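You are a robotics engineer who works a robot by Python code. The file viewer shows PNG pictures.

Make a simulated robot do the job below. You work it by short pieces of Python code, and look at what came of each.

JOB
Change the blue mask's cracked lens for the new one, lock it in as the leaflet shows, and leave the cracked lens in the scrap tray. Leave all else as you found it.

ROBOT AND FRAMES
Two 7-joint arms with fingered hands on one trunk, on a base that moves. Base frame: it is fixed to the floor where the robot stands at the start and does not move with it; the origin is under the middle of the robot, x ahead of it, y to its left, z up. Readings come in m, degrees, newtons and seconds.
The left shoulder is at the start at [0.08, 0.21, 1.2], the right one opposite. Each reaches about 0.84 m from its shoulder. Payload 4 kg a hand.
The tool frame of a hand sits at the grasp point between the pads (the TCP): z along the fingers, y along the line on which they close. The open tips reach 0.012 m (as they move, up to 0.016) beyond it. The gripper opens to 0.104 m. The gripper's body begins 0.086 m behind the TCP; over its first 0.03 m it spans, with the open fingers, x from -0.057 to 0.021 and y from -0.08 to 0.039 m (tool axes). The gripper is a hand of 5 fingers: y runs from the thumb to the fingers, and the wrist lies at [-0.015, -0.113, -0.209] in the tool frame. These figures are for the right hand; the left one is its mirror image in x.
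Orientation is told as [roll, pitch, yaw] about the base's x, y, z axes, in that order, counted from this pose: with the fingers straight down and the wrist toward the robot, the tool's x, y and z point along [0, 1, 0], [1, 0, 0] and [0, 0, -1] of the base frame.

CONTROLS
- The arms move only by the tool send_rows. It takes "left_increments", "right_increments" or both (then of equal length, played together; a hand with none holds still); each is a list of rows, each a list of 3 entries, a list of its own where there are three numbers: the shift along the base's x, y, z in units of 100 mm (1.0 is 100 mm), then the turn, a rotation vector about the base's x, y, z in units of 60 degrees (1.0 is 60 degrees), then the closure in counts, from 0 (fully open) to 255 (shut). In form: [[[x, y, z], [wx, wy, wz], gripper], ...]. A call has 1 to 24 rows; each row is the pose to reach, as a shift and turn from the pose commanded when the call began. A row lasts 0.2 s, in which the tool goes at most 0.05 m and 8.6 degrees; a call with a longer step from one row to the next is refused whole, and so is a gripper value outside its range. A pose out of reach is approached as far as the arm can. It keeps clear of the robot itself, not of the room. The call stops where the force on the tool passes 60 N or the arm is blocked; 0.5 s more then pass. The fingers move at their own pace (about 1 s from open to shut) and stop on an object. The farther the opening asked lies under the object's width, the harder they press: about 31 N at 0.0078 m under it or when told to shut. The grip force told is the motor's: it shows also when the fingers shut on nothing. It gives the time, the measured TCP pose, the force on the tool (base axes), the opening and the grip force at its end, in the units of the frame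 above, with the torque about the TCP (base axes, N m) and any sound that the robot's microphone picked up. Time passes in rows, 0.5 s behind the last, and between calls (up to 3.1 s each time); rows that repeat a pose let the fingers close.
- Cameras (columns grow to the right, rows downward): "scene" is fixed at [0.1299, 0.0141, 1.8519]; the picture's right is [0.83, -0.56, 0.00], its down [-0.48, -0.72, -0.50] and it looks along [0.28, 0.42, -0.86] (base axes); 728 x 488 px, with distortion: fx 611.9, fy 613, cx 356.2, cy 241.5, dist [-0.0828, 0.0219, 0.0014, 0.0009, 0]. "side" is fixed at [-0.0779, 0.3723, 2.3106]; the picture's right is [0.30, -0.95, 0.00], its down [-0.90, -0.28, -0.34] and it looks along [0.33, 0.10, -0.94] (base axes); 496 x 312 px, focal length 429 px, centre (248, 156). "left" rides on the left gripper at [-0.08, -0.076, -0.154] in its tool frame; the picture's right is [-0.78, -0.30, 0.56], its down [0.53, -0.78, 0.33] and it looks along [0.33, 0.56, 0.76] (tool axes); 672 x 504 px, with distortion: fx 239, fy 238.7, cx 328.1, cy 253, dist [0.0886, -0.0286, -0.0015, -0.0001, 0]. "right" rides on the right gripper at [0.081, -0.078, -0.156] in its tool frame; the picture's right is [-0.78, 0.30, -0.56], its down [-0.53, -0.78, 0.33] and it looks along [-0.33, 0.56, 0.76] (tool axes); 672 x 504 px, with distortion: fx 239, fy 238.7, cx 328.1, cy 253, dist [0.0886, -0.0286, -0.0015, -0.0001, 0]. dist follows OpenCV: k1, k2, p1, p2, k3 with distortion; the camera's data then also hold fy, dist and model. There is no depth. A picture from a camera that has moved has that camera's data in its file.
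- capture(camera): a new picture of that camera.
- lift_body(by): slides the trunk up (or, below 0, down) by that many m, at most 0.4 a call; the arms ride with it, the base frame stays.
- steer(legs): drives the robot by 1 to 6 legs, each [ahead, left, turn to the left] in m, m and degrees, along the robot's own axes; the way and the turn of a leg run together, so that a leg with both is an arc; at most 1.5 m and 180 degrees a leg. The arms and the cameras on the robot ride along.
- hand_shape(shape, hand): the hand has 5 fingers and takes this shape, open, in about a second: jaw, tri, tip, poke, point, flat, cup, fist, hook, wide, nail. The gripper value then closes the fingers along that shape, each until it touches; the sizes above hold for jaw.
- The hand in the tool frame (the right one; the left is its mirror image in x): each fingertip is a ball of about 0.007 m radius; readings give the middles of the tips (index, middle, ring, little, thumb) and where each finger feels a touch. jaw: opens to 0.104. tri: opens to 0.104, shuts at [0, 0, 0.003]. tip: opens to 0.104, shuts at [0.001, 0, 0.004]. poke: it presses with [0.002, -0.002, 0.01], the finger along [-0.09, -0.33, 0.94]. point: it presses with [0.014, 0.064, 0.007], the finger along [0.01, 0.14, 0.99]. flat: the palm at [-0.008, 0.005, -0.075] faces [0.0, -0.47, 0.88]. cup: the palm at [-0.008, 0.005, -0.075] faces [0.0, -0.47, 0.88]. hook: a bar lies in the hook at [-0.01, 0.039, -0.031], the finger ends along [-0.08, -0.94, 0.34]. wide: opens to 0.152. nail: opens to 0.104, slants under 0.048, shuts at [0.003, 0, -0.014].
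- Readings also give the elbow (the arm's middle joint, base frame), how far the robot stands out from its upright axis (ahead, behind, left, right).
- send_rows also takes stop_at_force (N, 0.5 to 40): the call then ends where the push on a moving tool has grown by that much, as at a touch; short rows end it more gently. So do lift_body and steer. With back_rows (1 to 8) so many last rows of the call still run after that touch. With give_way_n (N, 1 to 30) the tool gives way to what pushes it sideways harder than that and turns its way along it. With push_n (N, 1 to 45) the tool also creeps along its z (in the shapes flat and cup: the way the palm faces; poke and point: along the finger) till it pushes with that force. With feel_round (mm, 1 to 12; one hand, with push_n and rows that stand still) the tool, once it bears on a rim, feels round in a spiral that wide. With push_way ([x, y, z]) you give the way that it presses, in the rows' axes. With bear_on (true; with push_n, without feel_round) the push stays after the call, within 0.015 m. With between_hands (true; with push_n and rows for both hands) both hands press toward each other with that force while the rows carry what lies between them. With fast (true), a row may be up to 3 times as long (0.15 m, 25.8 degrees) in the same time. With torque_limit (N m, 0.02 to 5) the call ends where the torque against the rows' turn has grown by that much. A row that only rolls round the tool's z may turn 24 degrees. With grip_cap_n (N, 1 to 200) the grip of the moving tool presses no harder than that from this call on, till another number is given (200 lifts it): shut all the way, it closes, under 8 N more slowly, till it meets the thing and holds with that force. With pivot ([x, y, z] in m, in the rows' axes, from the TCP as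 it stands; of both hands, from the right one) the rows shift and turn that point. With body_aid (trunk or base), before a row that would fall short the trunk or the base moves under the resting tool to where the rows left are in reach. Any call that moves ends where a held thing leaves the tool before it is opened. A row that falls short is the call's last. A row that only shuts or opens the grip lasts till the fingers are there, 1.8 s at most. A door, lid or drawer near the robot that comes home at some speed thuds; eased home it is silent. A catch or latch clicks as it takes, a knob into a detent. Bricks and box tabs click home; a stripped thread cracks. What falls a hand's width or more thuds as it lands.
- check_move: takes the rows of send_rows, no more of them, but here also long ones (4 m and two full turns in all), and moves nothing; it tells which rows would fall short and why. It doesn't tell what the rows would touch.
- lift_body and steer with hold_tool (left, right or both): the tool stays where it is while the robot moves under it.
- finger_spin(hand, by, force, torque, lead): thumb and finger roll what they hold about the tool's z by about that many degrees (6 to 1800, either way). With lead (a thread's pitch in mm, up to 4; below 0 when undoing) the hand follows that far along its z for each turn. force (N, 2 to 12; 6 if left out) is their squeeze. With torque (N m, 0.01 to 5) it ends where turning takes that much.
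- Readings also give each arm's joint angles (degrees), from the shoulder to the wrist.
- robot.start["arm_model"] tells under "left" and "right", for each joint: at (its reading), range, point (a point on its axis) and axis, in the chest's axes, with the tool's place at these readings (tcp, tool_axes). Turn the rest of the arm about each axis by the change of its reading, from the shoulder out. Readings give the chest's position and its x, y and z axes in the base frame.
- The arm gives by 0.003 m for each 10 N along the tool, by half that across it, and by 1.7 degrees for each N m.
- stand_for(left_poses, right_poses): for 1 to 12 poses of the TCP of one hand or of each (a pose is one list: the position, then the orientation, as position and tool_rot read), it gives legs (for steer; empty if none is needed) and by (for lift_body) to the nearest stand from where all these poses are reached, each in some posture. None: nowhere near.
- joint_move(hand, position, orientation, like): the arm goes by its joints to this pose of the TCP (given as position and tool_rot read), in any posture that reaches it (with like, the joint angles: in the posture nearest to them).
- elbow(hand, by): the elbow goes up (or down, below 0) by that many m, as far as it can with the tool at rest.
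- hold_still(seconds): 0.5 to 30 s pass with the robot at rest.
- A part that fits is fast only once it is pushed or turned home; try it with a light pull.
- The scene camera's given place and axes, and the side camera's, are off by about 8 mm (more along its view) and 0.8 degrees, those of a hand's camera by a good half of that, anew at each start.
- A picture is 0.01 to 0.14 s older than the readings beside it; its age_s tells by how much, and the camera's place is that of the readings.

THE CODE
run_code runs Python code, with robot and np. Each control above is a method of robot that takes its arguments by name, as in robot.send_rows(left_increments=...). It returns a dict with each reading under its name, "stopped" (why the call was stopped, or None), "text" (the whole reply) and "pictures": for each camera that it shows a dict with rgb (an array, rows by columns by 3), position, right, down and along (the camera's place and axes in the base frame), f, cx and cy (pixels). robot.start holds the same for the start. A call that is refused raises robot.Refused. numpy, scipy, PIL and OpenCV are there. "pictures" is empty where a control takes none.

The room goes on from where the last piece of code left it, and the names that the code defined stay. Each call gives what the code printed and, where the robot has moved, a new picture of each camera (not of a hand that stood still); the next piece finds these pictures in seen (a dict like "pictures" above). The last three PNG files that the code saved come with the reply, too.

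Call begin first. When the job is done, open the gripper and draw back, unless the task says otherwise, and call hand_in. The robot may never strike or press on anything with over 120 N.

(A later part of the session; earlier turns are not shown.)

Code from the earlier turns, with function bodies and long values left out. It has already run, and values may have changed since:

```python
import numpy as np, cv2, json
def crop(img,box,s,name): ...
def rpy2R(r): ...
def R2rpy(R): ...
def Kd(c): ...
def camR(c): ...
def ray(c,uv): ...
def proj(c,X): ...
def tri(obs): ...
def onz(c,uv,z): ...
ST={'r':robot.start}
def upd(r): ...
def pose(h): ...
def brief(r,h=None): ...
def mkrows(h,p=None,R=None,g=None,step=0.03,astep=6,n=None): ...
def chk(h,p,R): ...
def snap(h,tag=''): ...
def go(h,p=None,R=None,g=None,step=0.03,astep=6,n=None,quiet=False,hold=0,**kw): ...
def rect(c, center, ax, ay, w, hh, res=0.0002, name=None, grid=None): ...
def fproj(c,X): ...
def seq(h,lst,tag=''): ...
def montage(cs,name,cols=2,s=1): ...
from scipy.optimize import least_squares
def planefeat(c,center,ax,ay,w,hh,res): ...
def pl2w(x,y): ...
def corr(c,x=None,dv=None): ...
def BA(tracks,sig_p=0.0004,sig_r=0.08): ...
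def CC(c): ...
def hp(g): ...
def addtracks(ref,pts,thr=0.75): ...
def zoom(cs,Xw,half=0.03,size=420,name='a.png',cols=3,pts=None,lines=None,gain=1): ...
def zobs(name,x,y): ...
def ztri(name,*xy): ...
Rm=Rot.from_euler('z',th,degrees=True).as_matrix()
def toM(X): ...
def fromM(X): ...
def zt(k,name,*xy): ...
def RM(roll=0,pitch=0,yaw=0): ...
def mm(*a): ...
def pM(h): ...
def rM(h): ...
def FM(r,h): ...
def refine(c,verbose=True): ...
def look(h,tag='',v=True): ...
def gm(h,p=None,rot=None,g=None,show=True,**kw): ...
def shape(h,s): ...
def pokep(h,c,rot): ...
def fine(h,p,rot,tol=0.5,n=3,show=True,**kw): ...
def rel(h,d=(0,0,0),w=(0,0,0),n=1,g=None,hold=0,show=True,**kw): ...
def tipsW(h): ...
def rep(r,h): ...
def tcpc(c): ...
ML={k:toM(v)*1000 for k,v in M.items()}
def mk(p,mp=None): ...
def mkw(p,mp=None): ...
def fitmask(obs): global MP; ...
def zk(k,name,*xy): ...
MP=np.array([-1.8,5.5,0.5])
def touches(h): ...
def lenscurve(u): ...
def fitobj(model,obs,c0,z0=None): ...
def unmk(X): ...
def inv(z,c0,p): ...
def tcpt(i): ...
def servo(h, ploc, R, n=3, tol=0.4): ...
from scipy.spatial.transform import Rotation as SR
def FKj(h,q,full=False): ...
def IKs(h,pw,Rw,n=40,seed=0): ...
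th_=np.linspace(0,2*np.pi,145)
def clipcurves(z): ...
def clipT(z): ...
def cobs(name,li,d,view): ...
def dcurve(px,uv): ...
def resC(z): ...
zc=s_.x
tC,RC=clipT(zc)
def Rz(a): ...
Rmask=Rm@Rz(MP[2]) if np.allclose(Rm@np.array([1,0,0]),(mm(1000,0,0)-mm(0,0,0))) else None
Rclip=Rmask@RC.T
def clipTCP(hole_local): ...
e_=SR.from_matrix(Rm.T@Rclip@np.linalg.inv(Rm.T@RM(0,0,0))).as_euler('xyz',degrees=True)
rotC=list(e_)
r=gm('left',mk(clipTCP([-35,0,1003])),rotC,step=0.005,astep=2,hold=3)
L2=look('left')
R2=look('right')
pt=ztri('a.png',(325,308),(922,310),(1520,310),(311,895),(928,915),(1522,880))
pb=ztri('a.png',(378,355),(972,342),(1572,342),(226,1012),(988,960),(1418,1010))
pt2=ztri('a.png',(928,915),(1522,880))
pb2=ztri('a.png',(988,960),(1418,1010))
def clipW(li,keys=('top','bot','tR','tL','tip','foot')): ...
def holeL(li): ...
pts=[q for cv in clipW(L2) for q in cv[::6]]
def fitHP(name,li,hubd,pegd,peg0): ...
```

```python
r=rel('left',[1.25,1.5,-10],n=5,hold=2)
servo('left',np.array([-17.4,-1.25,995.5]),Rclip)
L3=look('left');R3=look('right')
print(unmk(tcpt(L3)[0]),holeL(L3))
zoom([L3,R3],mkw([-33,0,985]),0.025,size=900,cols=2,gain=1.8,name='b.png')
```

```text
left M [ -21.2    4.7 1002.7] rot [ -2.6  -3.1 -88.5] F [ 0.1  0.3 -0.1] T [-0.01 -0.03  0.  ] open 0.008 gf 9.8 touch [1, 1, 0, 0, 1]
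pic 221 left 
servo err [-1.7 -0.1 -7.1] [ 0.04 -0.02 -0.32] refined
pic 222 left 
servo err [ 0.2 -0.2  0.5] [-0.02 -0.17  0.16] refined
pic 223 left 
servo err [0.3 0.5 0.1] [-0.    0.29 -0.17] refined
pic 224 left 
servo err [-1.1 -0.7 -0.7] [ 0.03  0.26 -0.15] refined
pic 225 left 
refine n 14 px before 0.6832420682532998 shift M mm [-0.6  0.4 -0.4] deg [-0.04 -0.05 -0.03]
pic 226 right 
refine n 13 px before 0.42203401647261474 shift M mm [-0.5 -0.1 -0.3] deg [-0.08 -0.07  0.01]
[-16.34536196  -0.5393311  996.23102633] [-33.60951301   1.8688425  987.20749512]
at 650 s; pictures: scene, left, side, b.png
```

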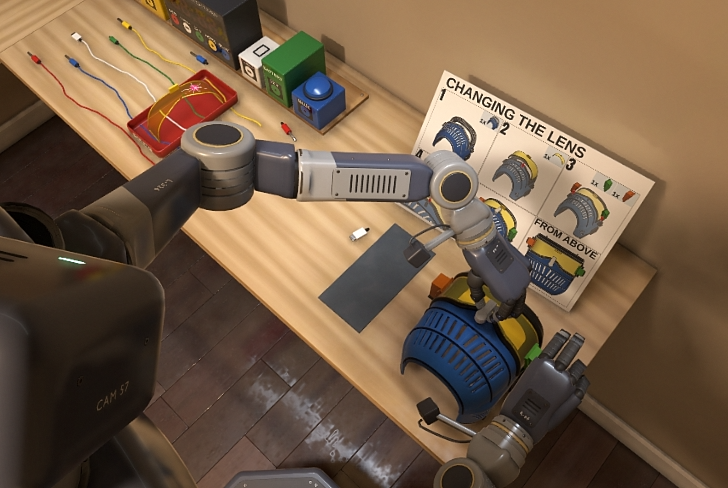

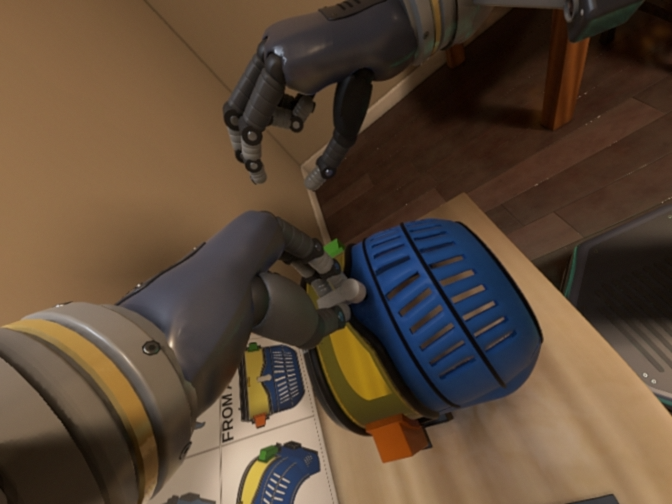

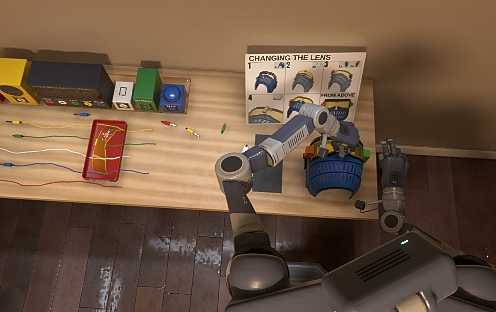

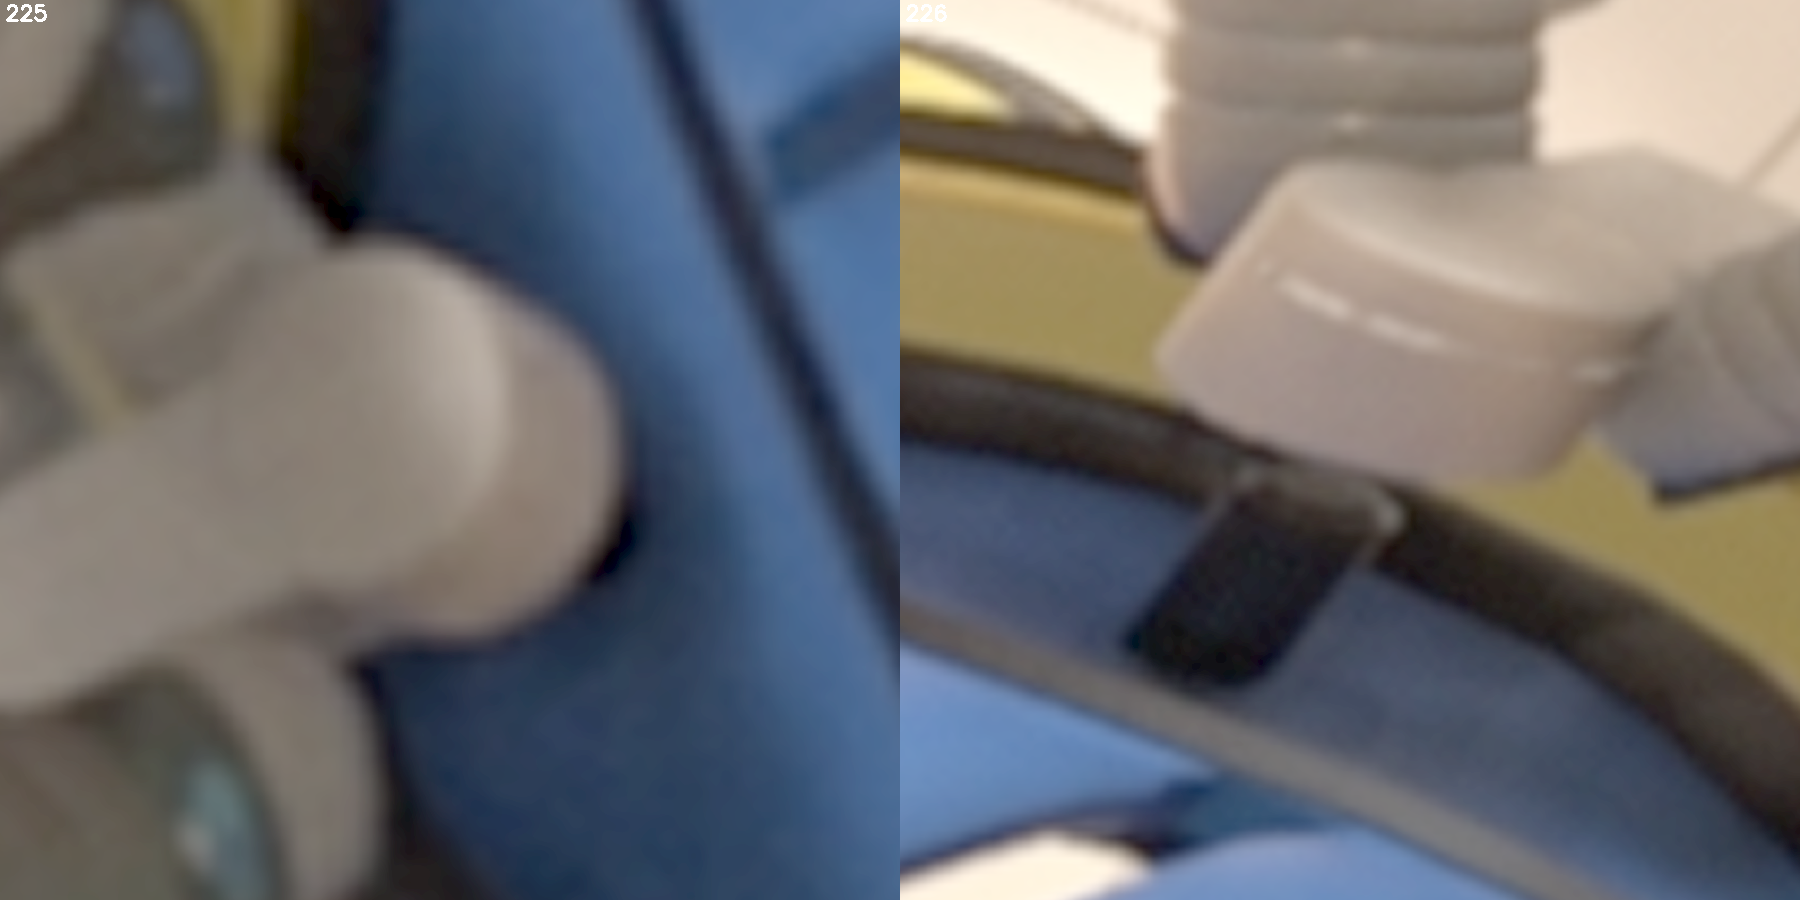

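```python
r=rel('left',[-0.8,-1.1,-3],n=2,hold=3)
L3=look('left');R3=look('right')
print(unmk(tcpt(L3)[0]),holeL(L3))
zoom([L3,R3],mkw([-33,0,985]),0.025,size=900,cols=2,gain=1.8,name='b.png')
```

```text
left M [-22.8   3.8 993.1] rot [ -2.1  -3.1 -88.7] F [ 0.1  0.1 -0.1] T [ 0.01 -0.    0.01] open 0.008 gf 10.1 touch [1, 1, 0, 0, 1]
pic 227 left 
refine n 14 px before 0.469110549179559 shift M mm [0.1 0.1 0.5] deg [ 0.02  0.04 -0.04]
pic 228 right 
refine n 11 px before 0.3559332965755224 shift M mm [-1.  -0.3 -0.4] deg [-0.08 -0.05  0.03]
[-17.64707919  -2.76602688 992.89820288] [-34.91550241  -0.35770845 983.88288876]
at 651 s; pictures: scene, left, side, b.png
```

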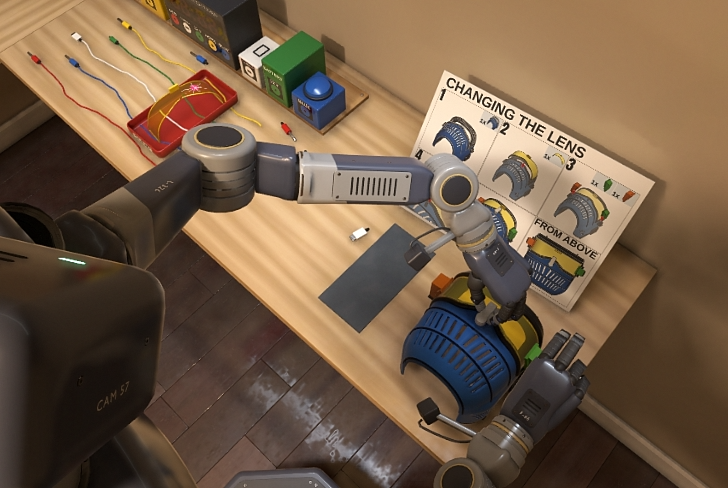

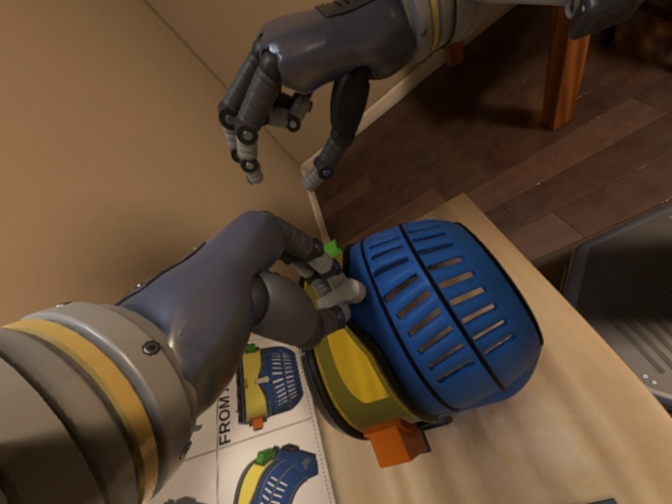

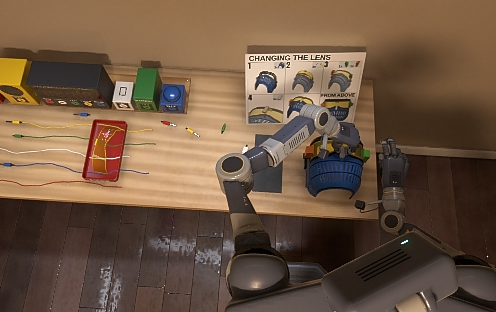

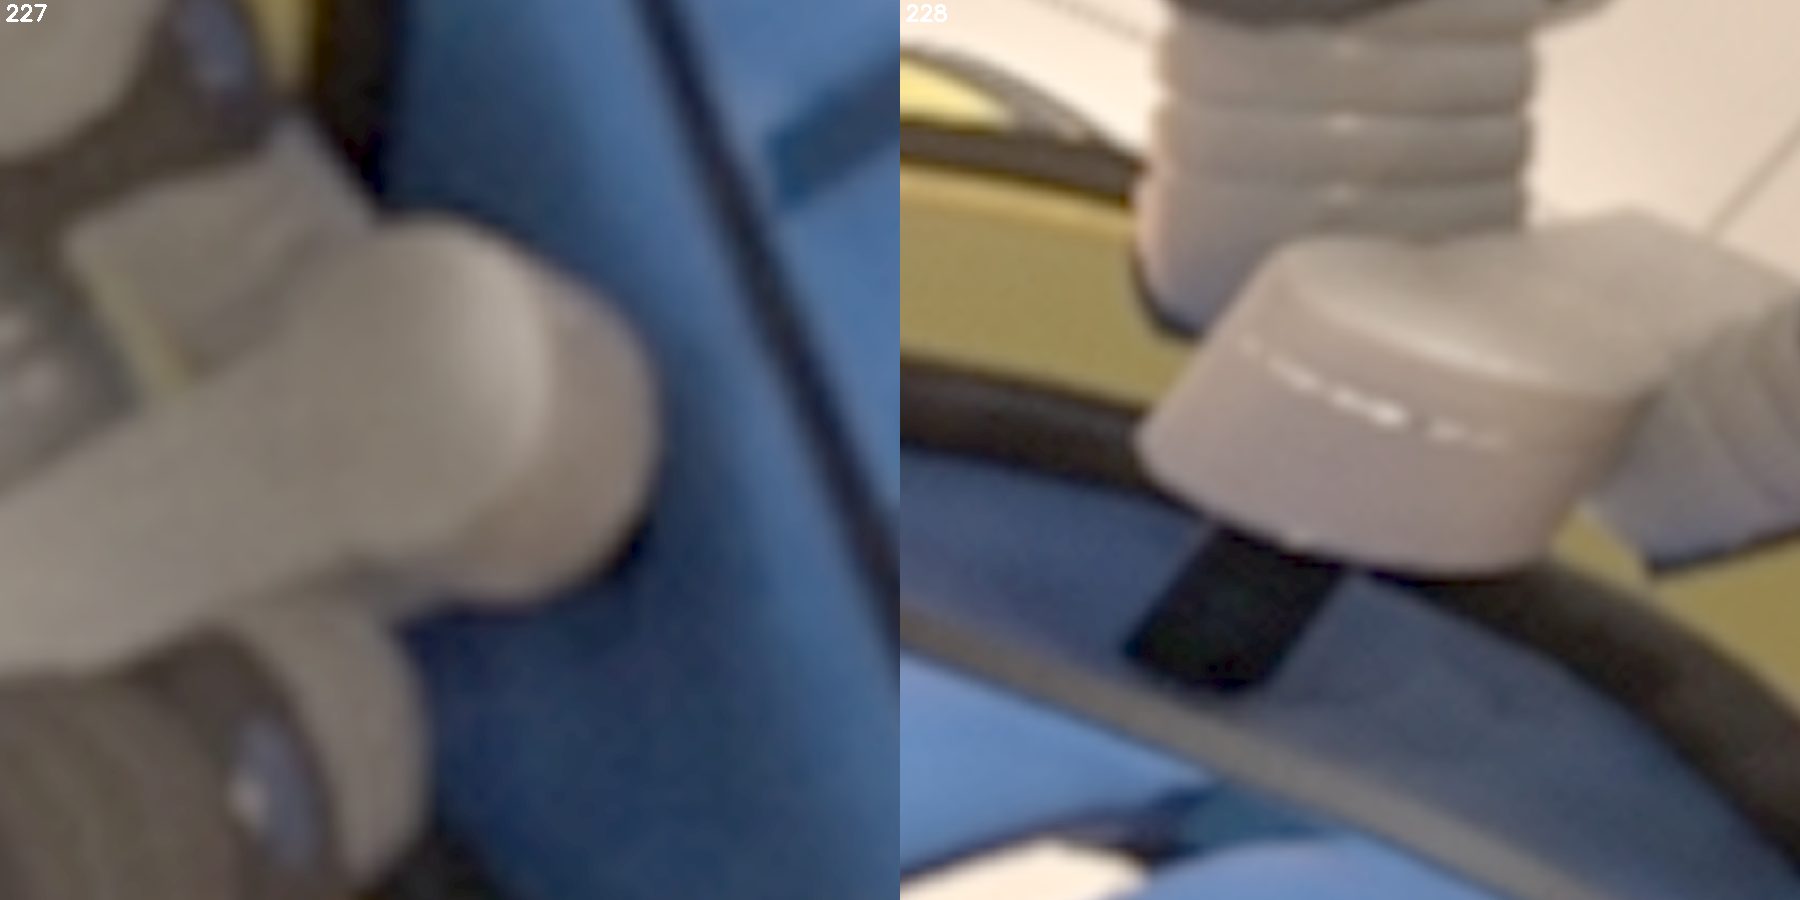

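```python
r=rel('left',[0,0.5,0],hold=1)
for k in range(7):
    r=rel('left',[0,0,-1.2],hold=2)
    mf=r.get('left_mean force'); print(k,r.get('heard'),mf)
    if r.get('heard') or mf[2]>2.0: break
L3=look('left');R3=look('right')
print(unmk(tcpt(L3)[0]),holeL(L3))
zoom([L3,R3],mkw([-33,0,985]),0.025,size=900,cols=2,gain=1.8,name='b.png')
```

```text
left M [-23.4   4.2 994.5] rot [ -2.1  -3.1 -88.7] F [-0.2 -0.1  0. ] T [-0.01 -0.04 -0.02] open 0.008 gf 9.8 touch [1, 1, 0, 0, 1]
left M [-23.    3.3 992.2] rot [ -2.3  -3.1 -88.7] F [0.2 0.  0. ] T [ 0.01 -0.03  0.05] open 0.008 gf 10.2 touch [1, 1, 0, 0, 1]
0 None [0.21, 0.07, 0.02]
left M [-23.9   4.9 992.2] rot [ -2.1  -3.  -88.8] F [ 0.5  0.2 -0.2] T [0.01 0.03 0.  ] open 0.008 gf 10.1 touch [1, 1, 0, 0, 1]
1 None [0.39, 0.33, -0.15]
left M [-23.9   4.5 991.7] rot [ -2.1  -3.  -88.8] F [ 0.5 -0.3  0.9] T [-0.02  0.    0.  ] open 0.008 gf 10.5 touch [1, 1, 0, 0, 1]
2 None [0.59, -0.12, 0.9]
left M [-23.1   3.7 989. ] rot [ -2.1  -3.  -88.8] F [ 1.3 -0.3  0.4] T [ 0.01 -0.02 -0.03] open 0.008 gf 9.5 touch [1, 1, 0, 0, 1]
3 None [1.29, 0.06, 0.35]
left M [-22.9   3.9 988.8] rot [ -2.1  -3.  -88.8] F [ 1.  -0.4  0.4] T [-0.03  0.01  0.  ] open 0.008 gf 10.4 touch [1, 1, 0, 0, 1]
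4 None [1.01, -0.11, 0.44]
left M [-22.1   4.9 987.6] rot [ -2.1  -3.  -88.8] F [2.1 0.  1.2] T [0.   0.01 0.  ] open 0.008 gf 9.4 touch [1, 1, 0, 0, 1]
5 None [2.06, 0.52, 1.2]
left M [-22.    4.8 987.4] rot [ -2.1  -3.  -88.8] F [1.3 1.1 4.1] T [ 0.08  0.01 -0.02] open 0.008 gf 10.1 touch [1, 1, 0, 0, 1]
6 None [1.01, 1.39, 4.06]
pic 229 left 
refine n 12 px before 0.15517318443173286 shift M mm [-0.  -0.1  0.1] deg [ 0.05 -0.   -0.03]
pic 230 right 
refine n 10 px before 0.45304506226908076 shift M mm [-1.1 -0.  -0.3] deg [-0.09 -0.08  0.04]
[-17.51072278  -1.04491108 986.36237292] [-34.77375477   1.38508662 977.34255225]
at 657 s; pictures: scene, left, side, b.png
```

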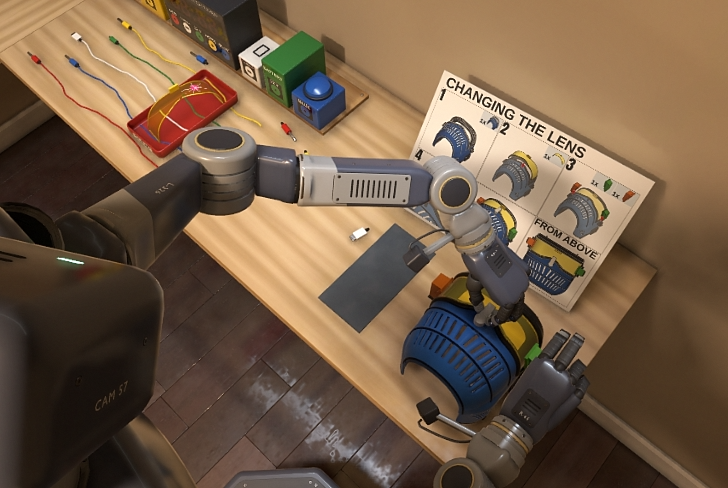

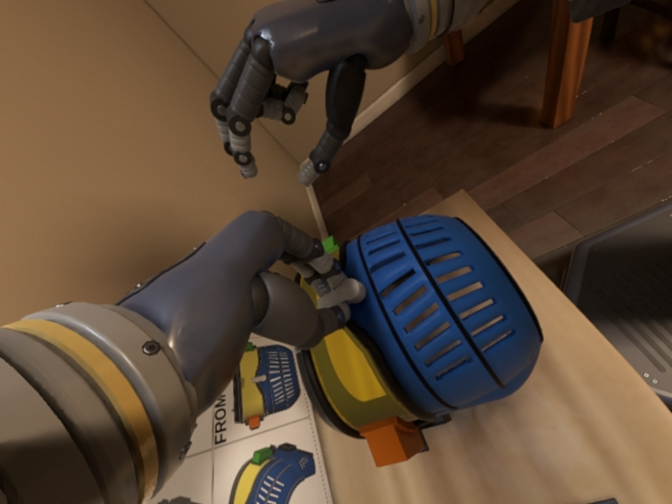

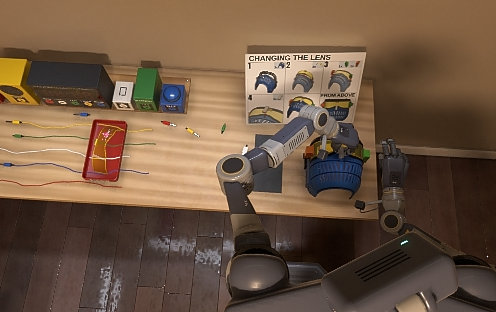

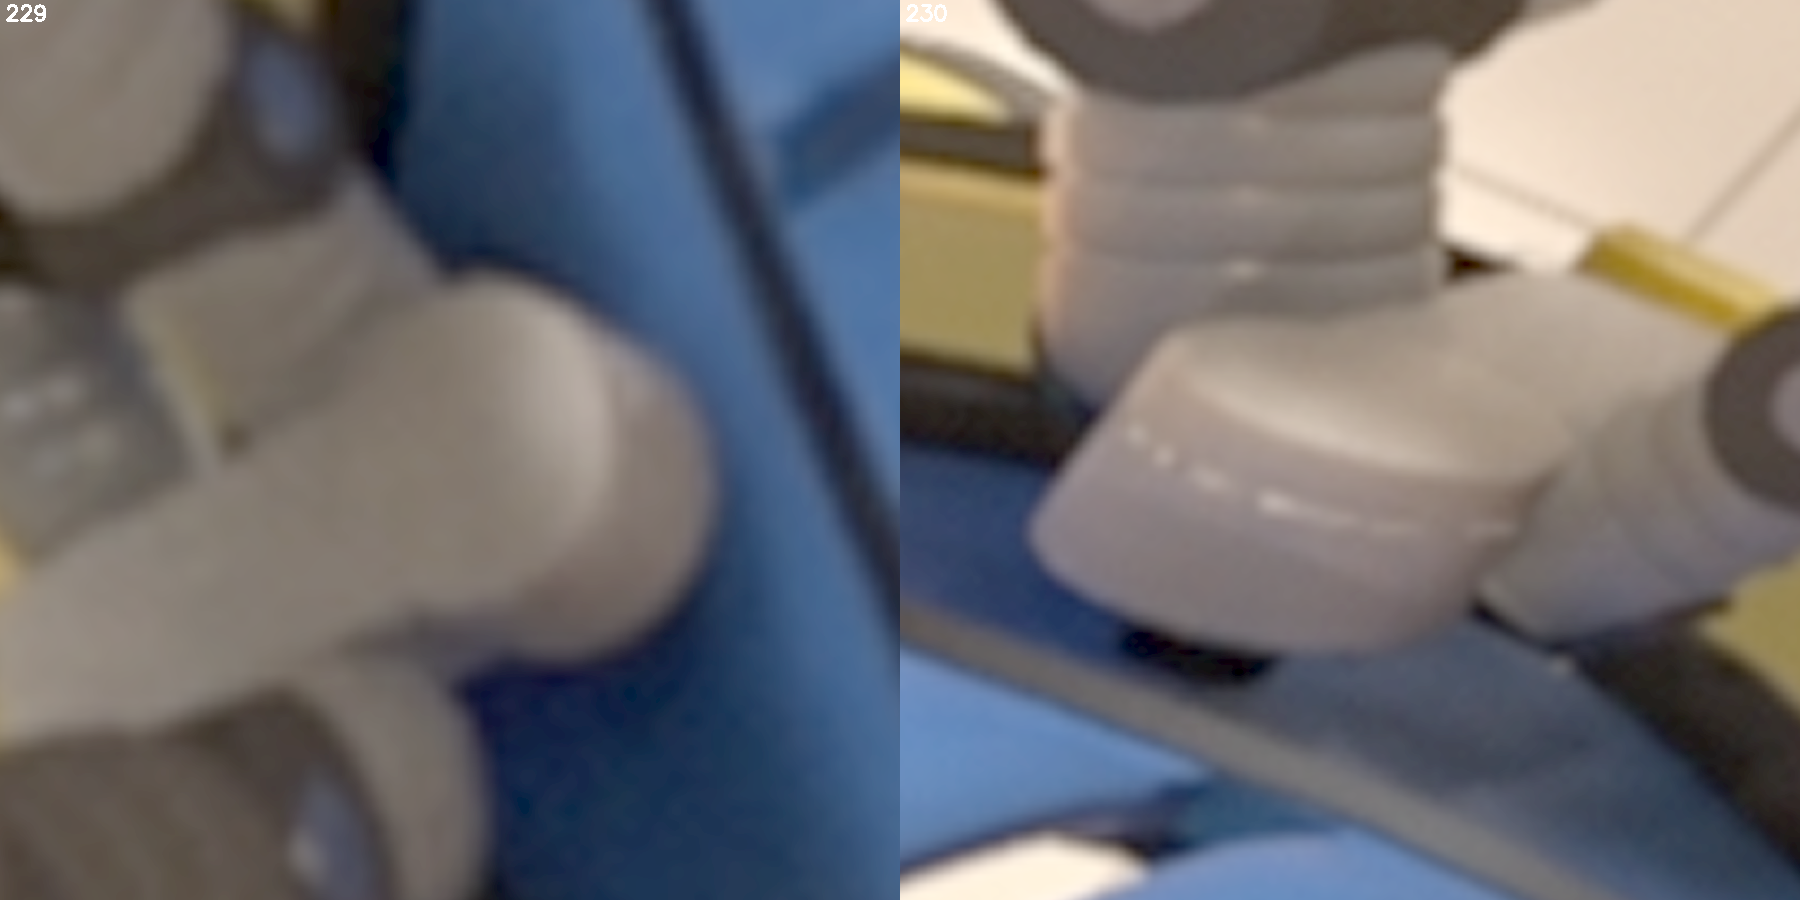

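```python
print(ST['r']['left_touch'],ST['r']['left_fingertips'])
for k in range(5):
    r=rel('left',[0.2,0.15,-1.0],hold=2)
    mf=r.get('left_mean force'); print(k,r.get('heard'),mf,r['left_touch'])
    if r.get('heard') or mf[2]>10.5: break
L3=look('left');R3=look('right')
print(unmk(tcpt(L3)[0]),holeL(L3))
zoom([L3,R3],mkw([-33,0,985]),0.025,size=900,cols=2,gain=1.8,name='b.png')
```

```text
[[-0.0094, 0.0052, 0.0036], [0.0082, 0.0053, 0.0037], None, None, [-0.0017, -0.0109, 0.0058]] [[-0.009, 0.0086, 0.0037], [0.0079, 0.0103, 0.0044], [0.0248, -0.0045, -0.0643], [0.0373, -0.0059, -0.071], [-0.0009, -0.0154, 0.0024]]
left M [-21.9   4.8 987.4] rot [ -2.2  -3.  -88.8] F [1.2 1.7 6. ] T [ 0.13  0.03 -0.03] open 0.008 gf 9.7 touch [1, 1, 0, 0, 1]
0 None [0.78, 1.97, 5.98] [[-0.0104, 0.0052, 0.0035], [0.0079, 0.0053, 0.0042], None, None, [-0.0017, -0.0131, 0.0069]]
left M [-21.9   4.8 987.3] rot [ -2.2  -3.  -88.8] F [0.9 1.4 6.1] T [0.1  0.02 0.  ] open 0.008 gf 10.0 touch [1, 1, 0, 0, 1]
1 None [0.49, 1.59, 6.13] [[-0.01, 0.0053, 0.0043], [0.0079, 0.0053, 0.0038], None, None, [-0.0018, -0.0129, 0.0058]]
left M [-21.3   5.7 986.5] rot [ -2.2  -3.  -88.8] F [0.5 1.4 9.3] T [ 0.23  0.04 -0.03] open 0.008 gf 9.9 touch [1, 1, 0, 0, 1]
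2 None [0.14, 1.51, 9.33] [[-0.0106, 0.005, 0.0043], [0.0082, 0.0046, 0.004], None, None, [-0.0027, -0.0143, 0.0076]]
left M [-21.    5.8 986.4] rot [ -2.2  -3.  -88.8] F [ 0.   2.3 11.4] T [ 0.23  0.06 -0.02] open 0.0081 gf 9.9 touch [1, 1, 0, 0, 1]
3 None [-0.56, 2.26, 11.38] [[-0.0096, 0.0047, 0.0039], [0.0077, 0.0049, 0.0037], None, None, [-0.002, -0.0142, 0.0083]]
pic 231 left 
refine n 13 px before 0.5158153695500511 shift M mm [-0.8  0.  -0. ] deg [ 0.02 -0.05 -0.01]
pic 232 right 
refine n 12 px before 0.6186877759893932 shift M mm [ 0.2  0.7 -0.5] deg [-0.09 -0.12  0.03]
[-16.38259983  -1.39428396 985.87719423] [-33.6519439    1.04883739 976.87301516]
at 660 s; pictures: scene, side, b.png
```

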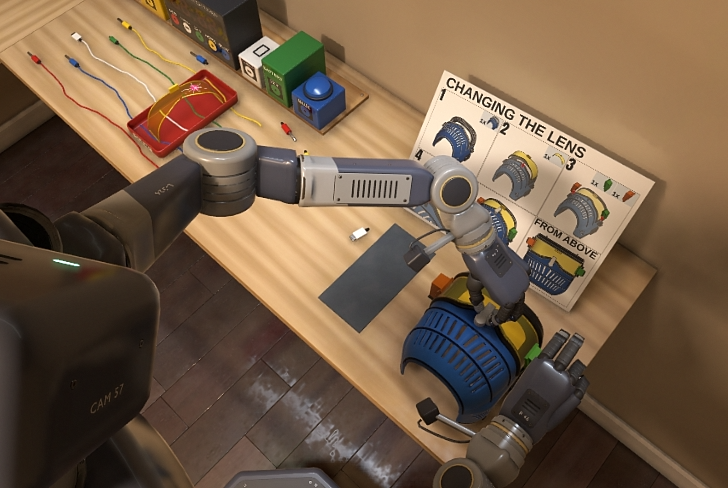

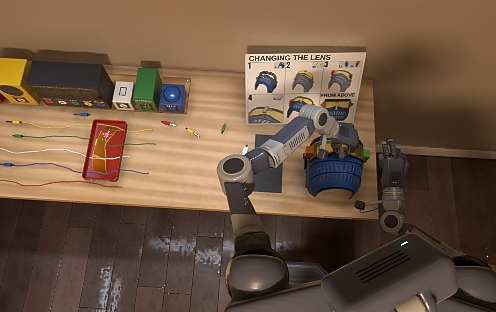

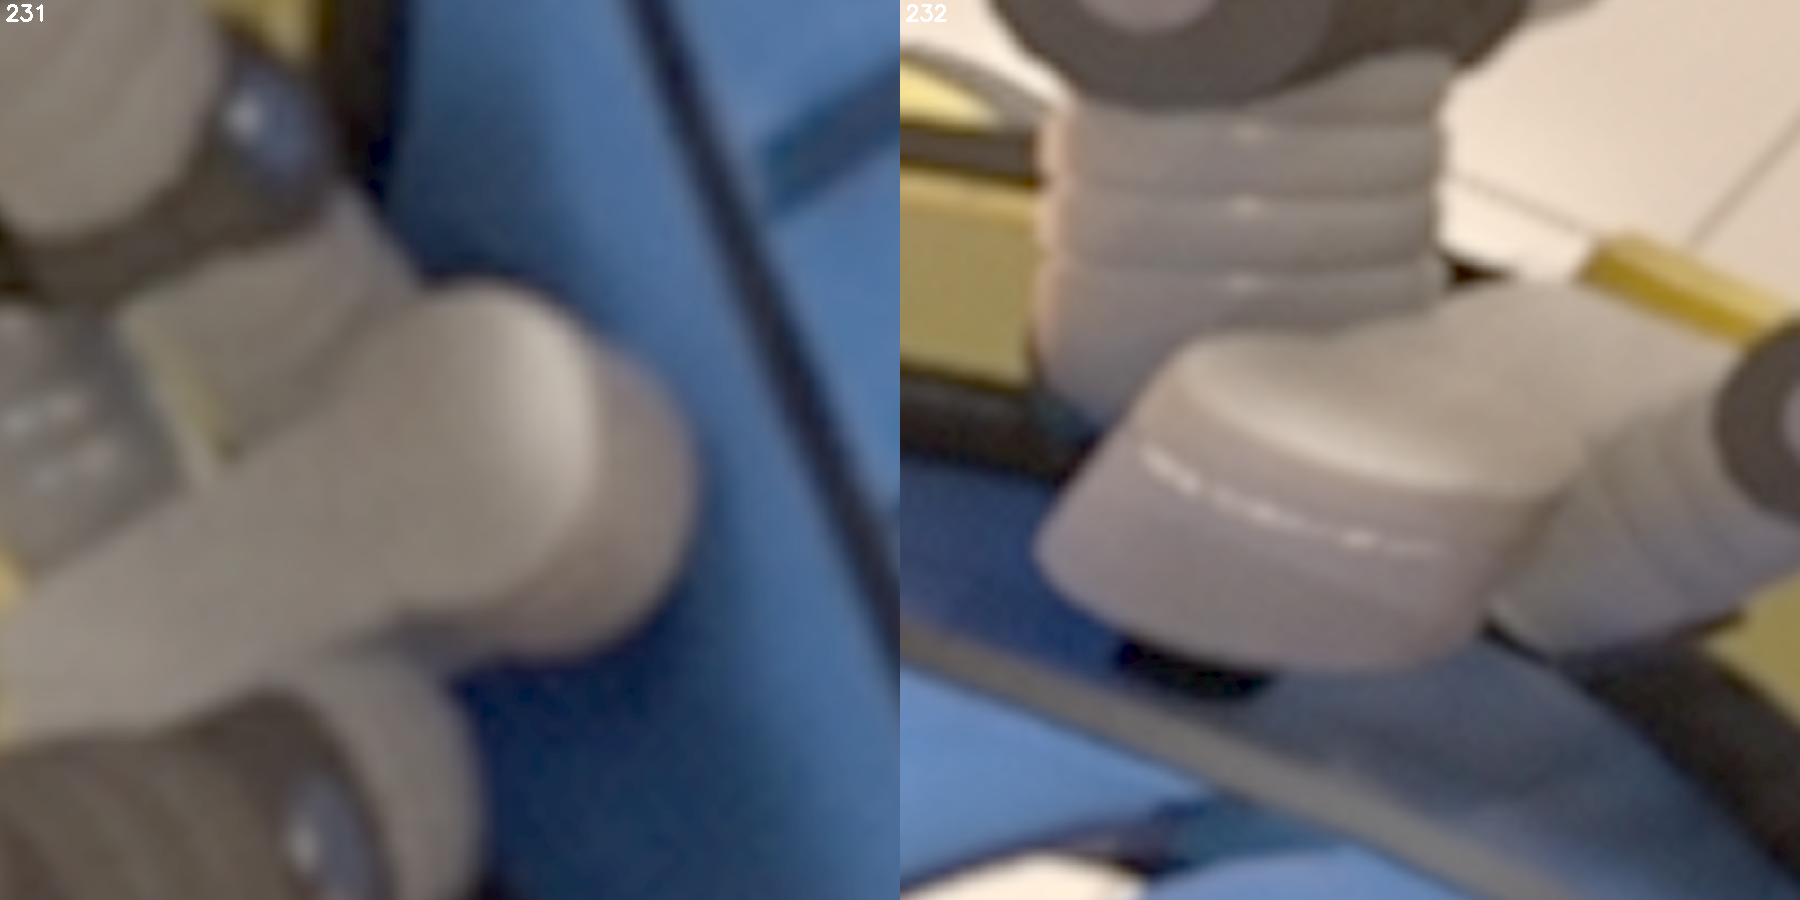

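```python
r=rel('left',[0,0,-0+3.0],n=2,hold=2); print(r.get('left_mean force'))
if r['left_mean force'][2]>2.5:
    r=rel('left',[0,0,1.5],hold=2); print(r.get('left_mean force'))
r=rel('left',[0,0,0],g=215,hold=3); print(r.get('heard'))
r=rel('left',[0,0,1.5],g=185,hold=3); print(r.get('heard'))
r=rel('left',[0,0,32],n=8,hold=2)
L3=look('left');R3=look('right')
zoom([L3,R3],mkw([-22,0,982]),0.035,size=900,cols=2,gain=1.6,name='b.png',pts=[mkw(ML[k]) for k in('cL','cR','hub')])
```

```text
left M [-21.    5.7 986.5] rot [ -2.1  -3.1 -88.9] F [-0.5  1.1  4.6] T [ 0.1  -0.01 -0.04] open 0.008 gf 9.9 touch [1, 1, 0, 0, 1]
[-0.73, 0.94, 4.65]
left M [-20.9   5.7 986.7] rot [ -2.1  -3.1 -88.9] F [-0.7  0.7  2.5] T [ 0.03 -0.02  0.02] open 0.0078 gf 9.7 touch [1, 1, 0, 0, 1]
[-0.8, 0.48, 2.48]
left M [-21.    5.2 986.4] rot [ -2.   -3.  -88.7] F [-0.4 -0.5  2.4] T [ 0.06 -0.01 -0.01] open 0.016 gf 0.0 touch [0, 0, 0, 0, 1]
None
left M [-21.8   5.3 988.2] rot [ -2.   -3.2 -88.7] F [-0.3  0.1  0.1] T [-0.02 -0.01 -0.02] open 0.0298 gf 0.0 touch None
None
left M [ -21.4    5.4 1018.5] rot [ -2.2  -3.1 -88.7] F [ 0.3  0.1 -0.2] T [0.   0.05 0.01] open 0.0295 gf 0.0 touch None
pic 233 left 
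refine n 15 px before 0.3249216561795862 shift M mm [ 0.3 -0.2  0.2] deg [ 0.03  0.04 -0.  ]
pic 234 right 
refine n 30 px before 0.7803384713997166 shift M mm [-0.7  0.8  0.2] deg [-0.11 -0.02 -0.02]
at 666 s; pictures: scene, left, side, b.png
```

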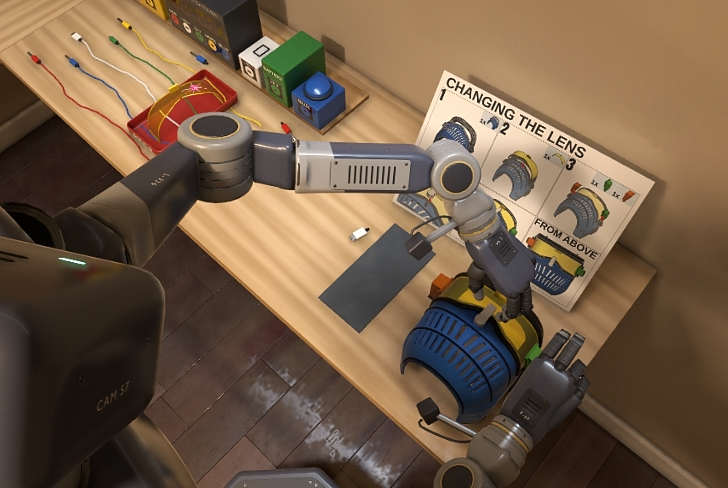

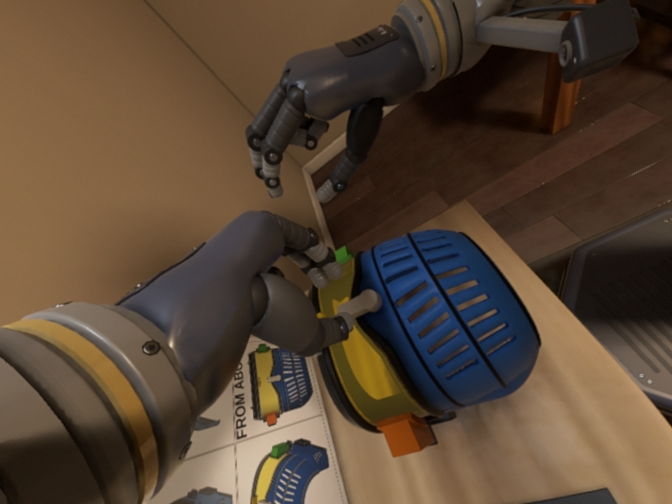

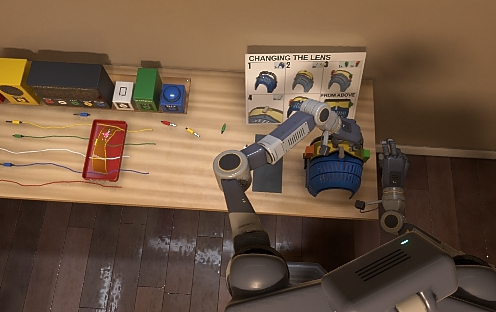

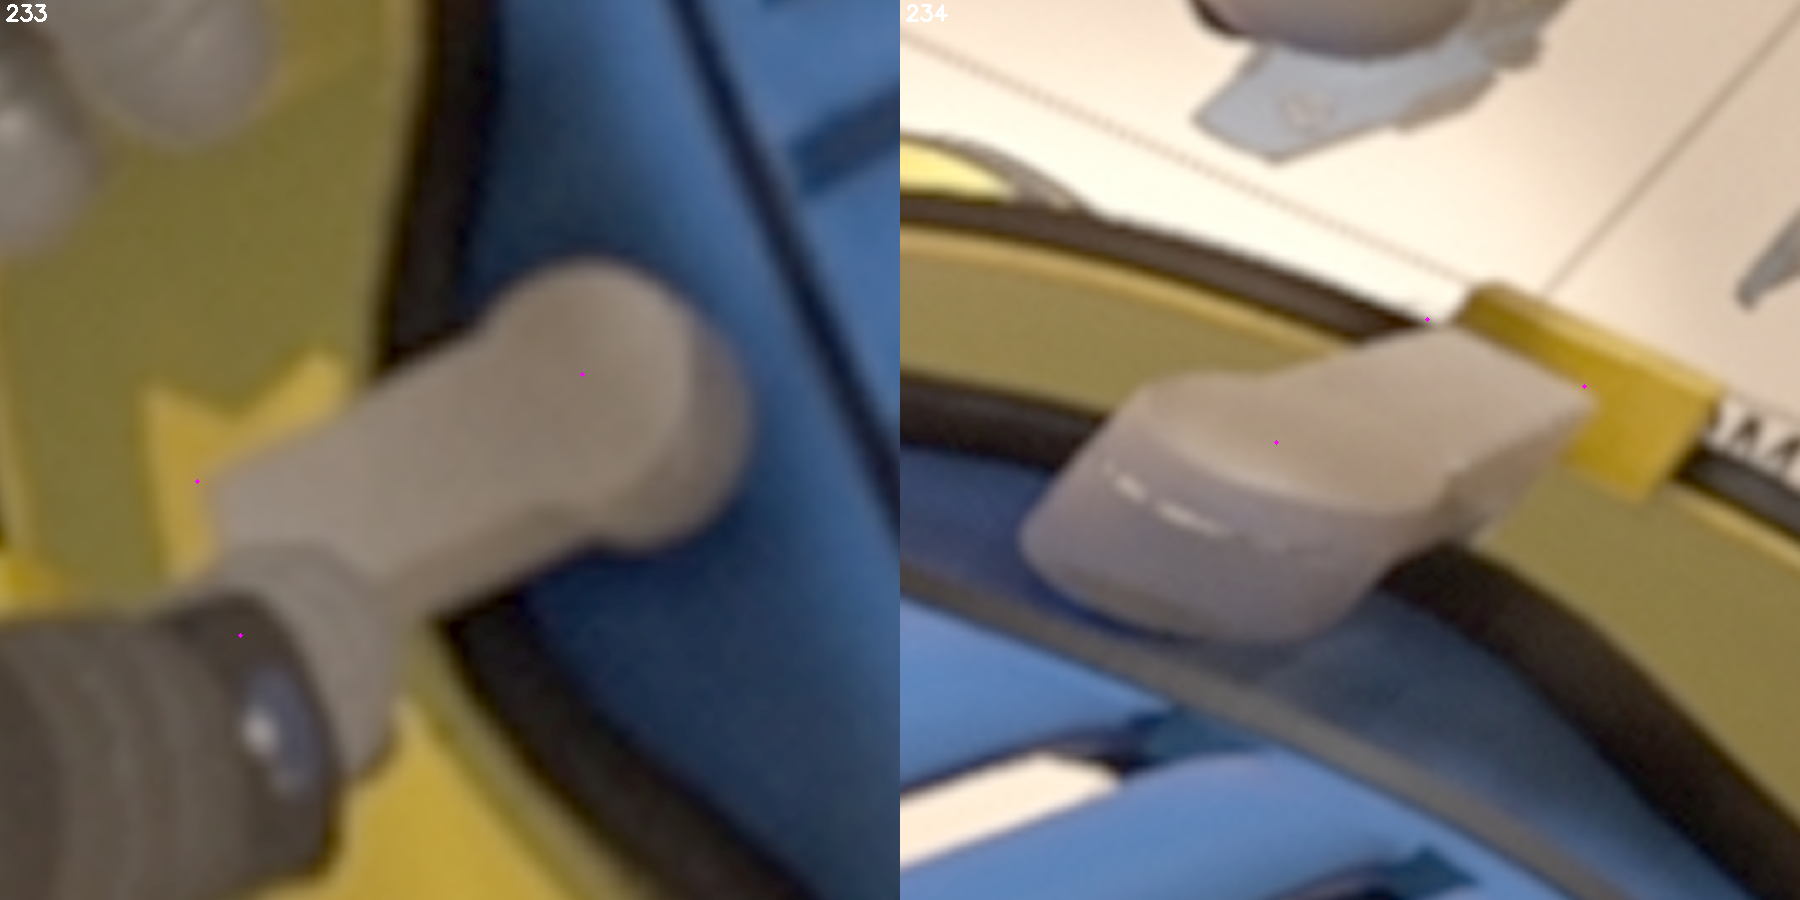

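```python
r=rel('left',[0,0,35],n=5)
shape('left','poke')
r=ST['r']; print(r['left_fingertips'])
rotP=[0,0,-90]
pp=pokep('left',mk([-35.0,0.5,1003]),rotP); print(pp)
r=gm('left',pp+np.array([0,0,25]),rotP,step=0.006,astep=2)
r=gm('left',pp,rotP,step=0.005,astep=2,hold=3)
L3=look('left');R3=look('right')
p_,R_=tcpt(L3); tip=p_+R_@np.array(r['left_fingertips'][0]); print('index tip local',unmk(tip), [np.round(unmk(p_+R_@np.array(t_))) for t_ in r['left_fingertips']])
zoom([L3,R3],mkw([-30,0,995]),0.035,size=900,cols=2,gain=1.6,name='b.png',pts=[mkw(ML['hub']),tip])
```

```text
left M [ -20.3    4.1 1054. ] rot [ -2.1  -3.1 -88.8] F [0.1 0.1 0.3] T [0.01 0.03 0.  ] open 0.0295 gf 0.0 touch None
[[-0.0025, 0.0067, 0.005], [0.0091, -0.0036, -0.0454], [0.0241, -0.0067, -0.0513], [0.0391, -0.0085, -0.0564], [-0.0114, 0.0001, -0.038]]
[ -37.29483103    4.03475459 1013.        ]
left M [ -38.4    2.5 1037.9] rot [ -0.3  -0.2 -90.1] F [-0.7 -0.8 -1.2] T [ 0.   -0.02  0.  ] open 0.0002 gf 0.1 touch None
left M [ -37.1    4.5 1013.2] rot [ -0.1   0.2 -90.1] F [ 0.1 -0.1 -0.2] T [-0.01 -0.02 -0.01] open 0.0002 gf 0.1 touch None
pic 235 left 
refine n 15 px before 0.3297438945035092 shift M mm [-0.2 -0.3  0. ] deg [ 0.07 -0.03 -0.03]
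pic 236 right 
refine n 20 px before 0.7000378586021135 shift M mm [-0.9  0.8  0.1] deg [-0.12 -0.01 -0.01]
index tip local [ -35.1686671    -0.83440738 1007.92181082] [array([ -35.,   -1., 1008.]), array([ -24.,    3., 1059.]), array([  -9.,    6., 1066.]), array([   3.,    8., 1074.]), array([ -39.,    3., 1052.])]
at 672 s; pictures: scene, left, side, b.png
```

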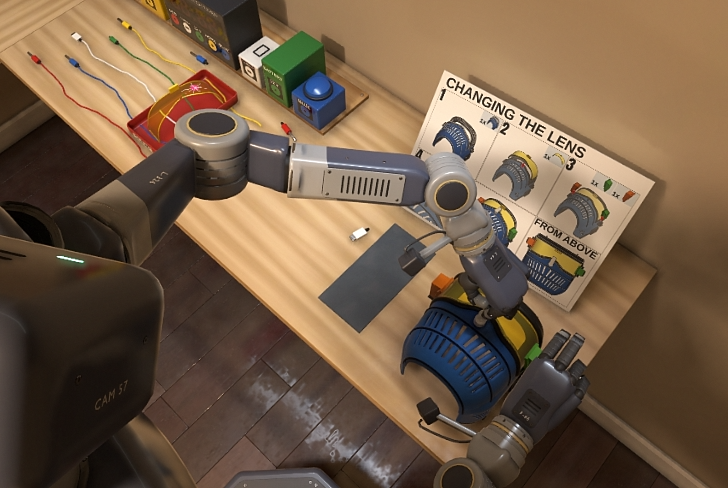

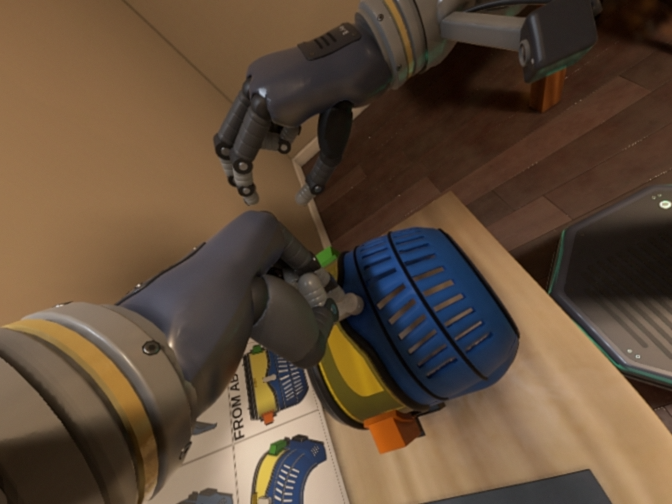

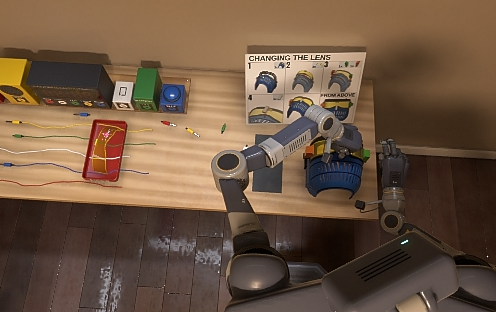

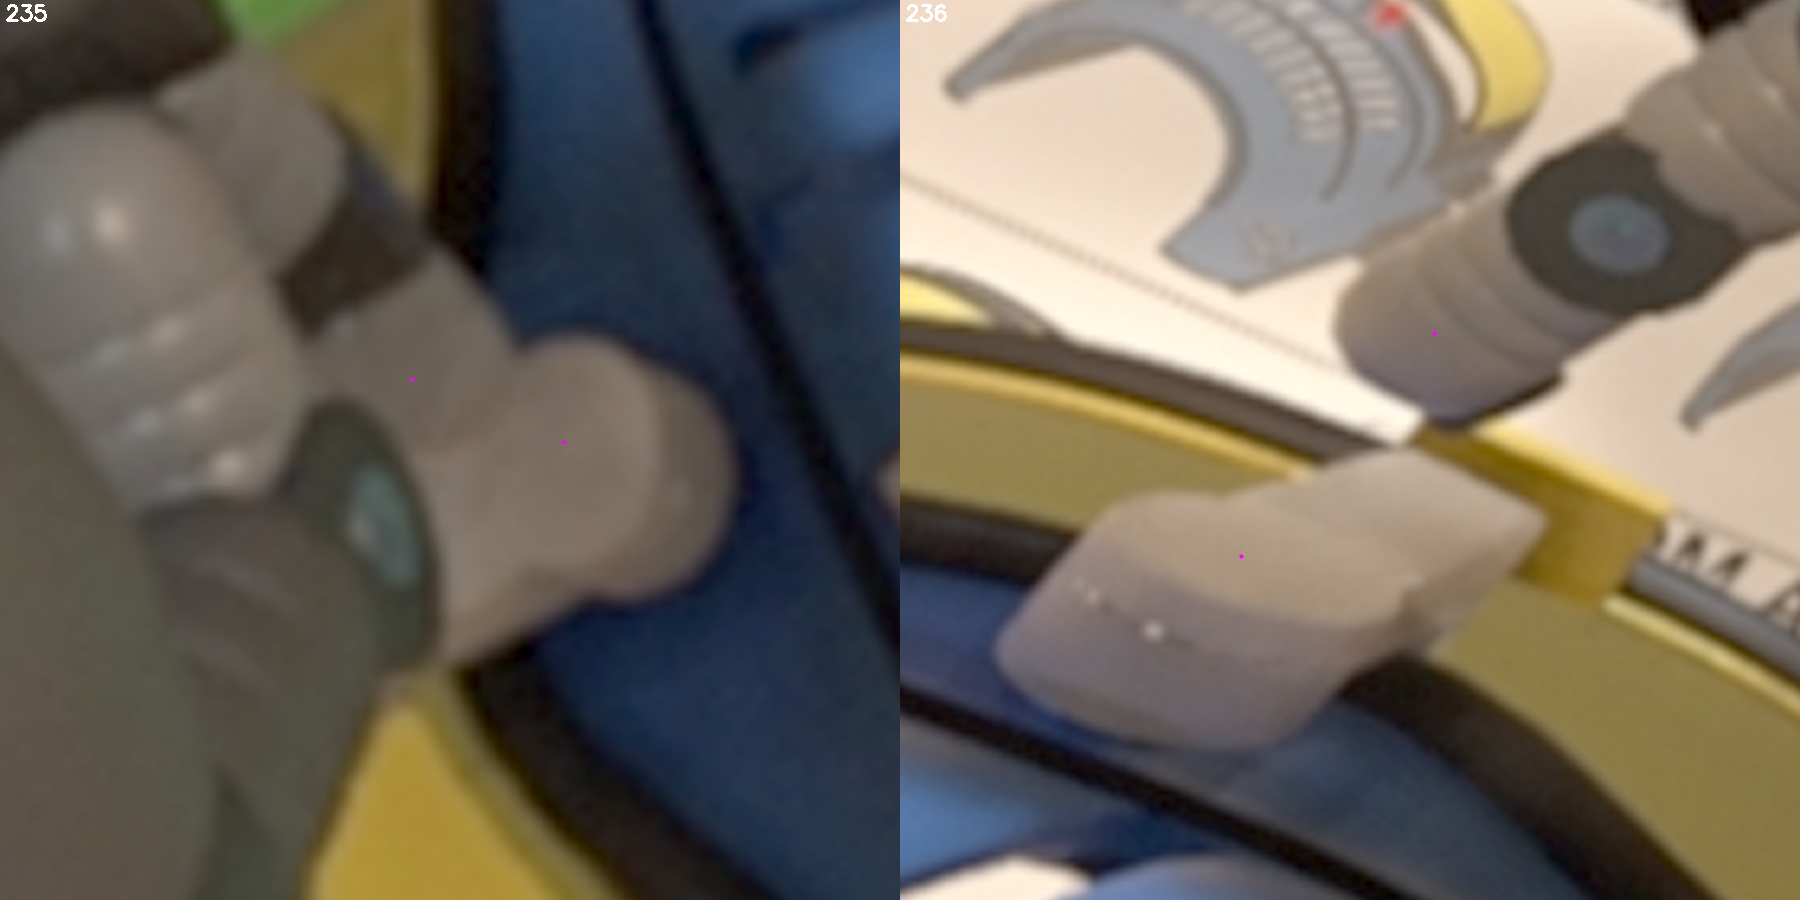

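```python
r=rel('left',[0.5,2.3,-9],n=4,hold=1)
r=rel('left',[0,0,-7],n=7,hold=2,stop_at_force=1.5); print(r.get('heard'))
if not r.get('heard'):
  for k in range(8):
    r=rel('left',[0,0,-1.0],hold=2)
    mf=r.get('left_mean force'); print(k,r.get('heard'),mf,r.get('left_touch'))
    if r.get('heard') or mf[2]>11: break
L3=look('left');R3=look('right')
zoom([L3,R3],mkw([-30,0,990]),0.035,size=900,cols=2,gain=1.6,name='b.png',pts=[mkw(ML['hub'])])
```

```text
left M [ -36.3    7.1 1004.3] rot [ -0.1   0.2 -90.4] F [-0.1  0.1  0.3] T [ 0.   -0.03 -0.01] open 0.0002 gf 0.0 touch None
left M [-35.2   6.2 997.2] rot [  0.    0.  -90.2] F [ 0.2 -0.1  1.1] T [-0.04 -0.02  0.  ] open 0.0002 gf 0.1 touch [1, 0, 0, 0, 0]
None
left M [-36.4   6.3 998.3] rot [  0.1  -0.1 -90.2] F [ 0.8 -0.3  4.1] T [-0.02  0.    0.02] open 0.0002 gf 0.0 touch [1, 0, 0, 0, 0]
   {'heard': 'snap'}
0 snap [0.85, -0.08, 4.1] [[-0.005, 0.0019, 0.0111], None, None, None, None]
pic 237 left 
refine n 14 px before 0.6370686555440405 shift M mm [ 0.1 -0.7 -0. ] deg [ 0.11  0.01 -0.  ]
pic 238 right 
refine n 21 px before 0.8457148449822446 shift M mm [-0.7  0.8  0.1] deg [-0.11 -0.02 -0.02]
at 676 s; pictures: scene, left, side, b.png
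```

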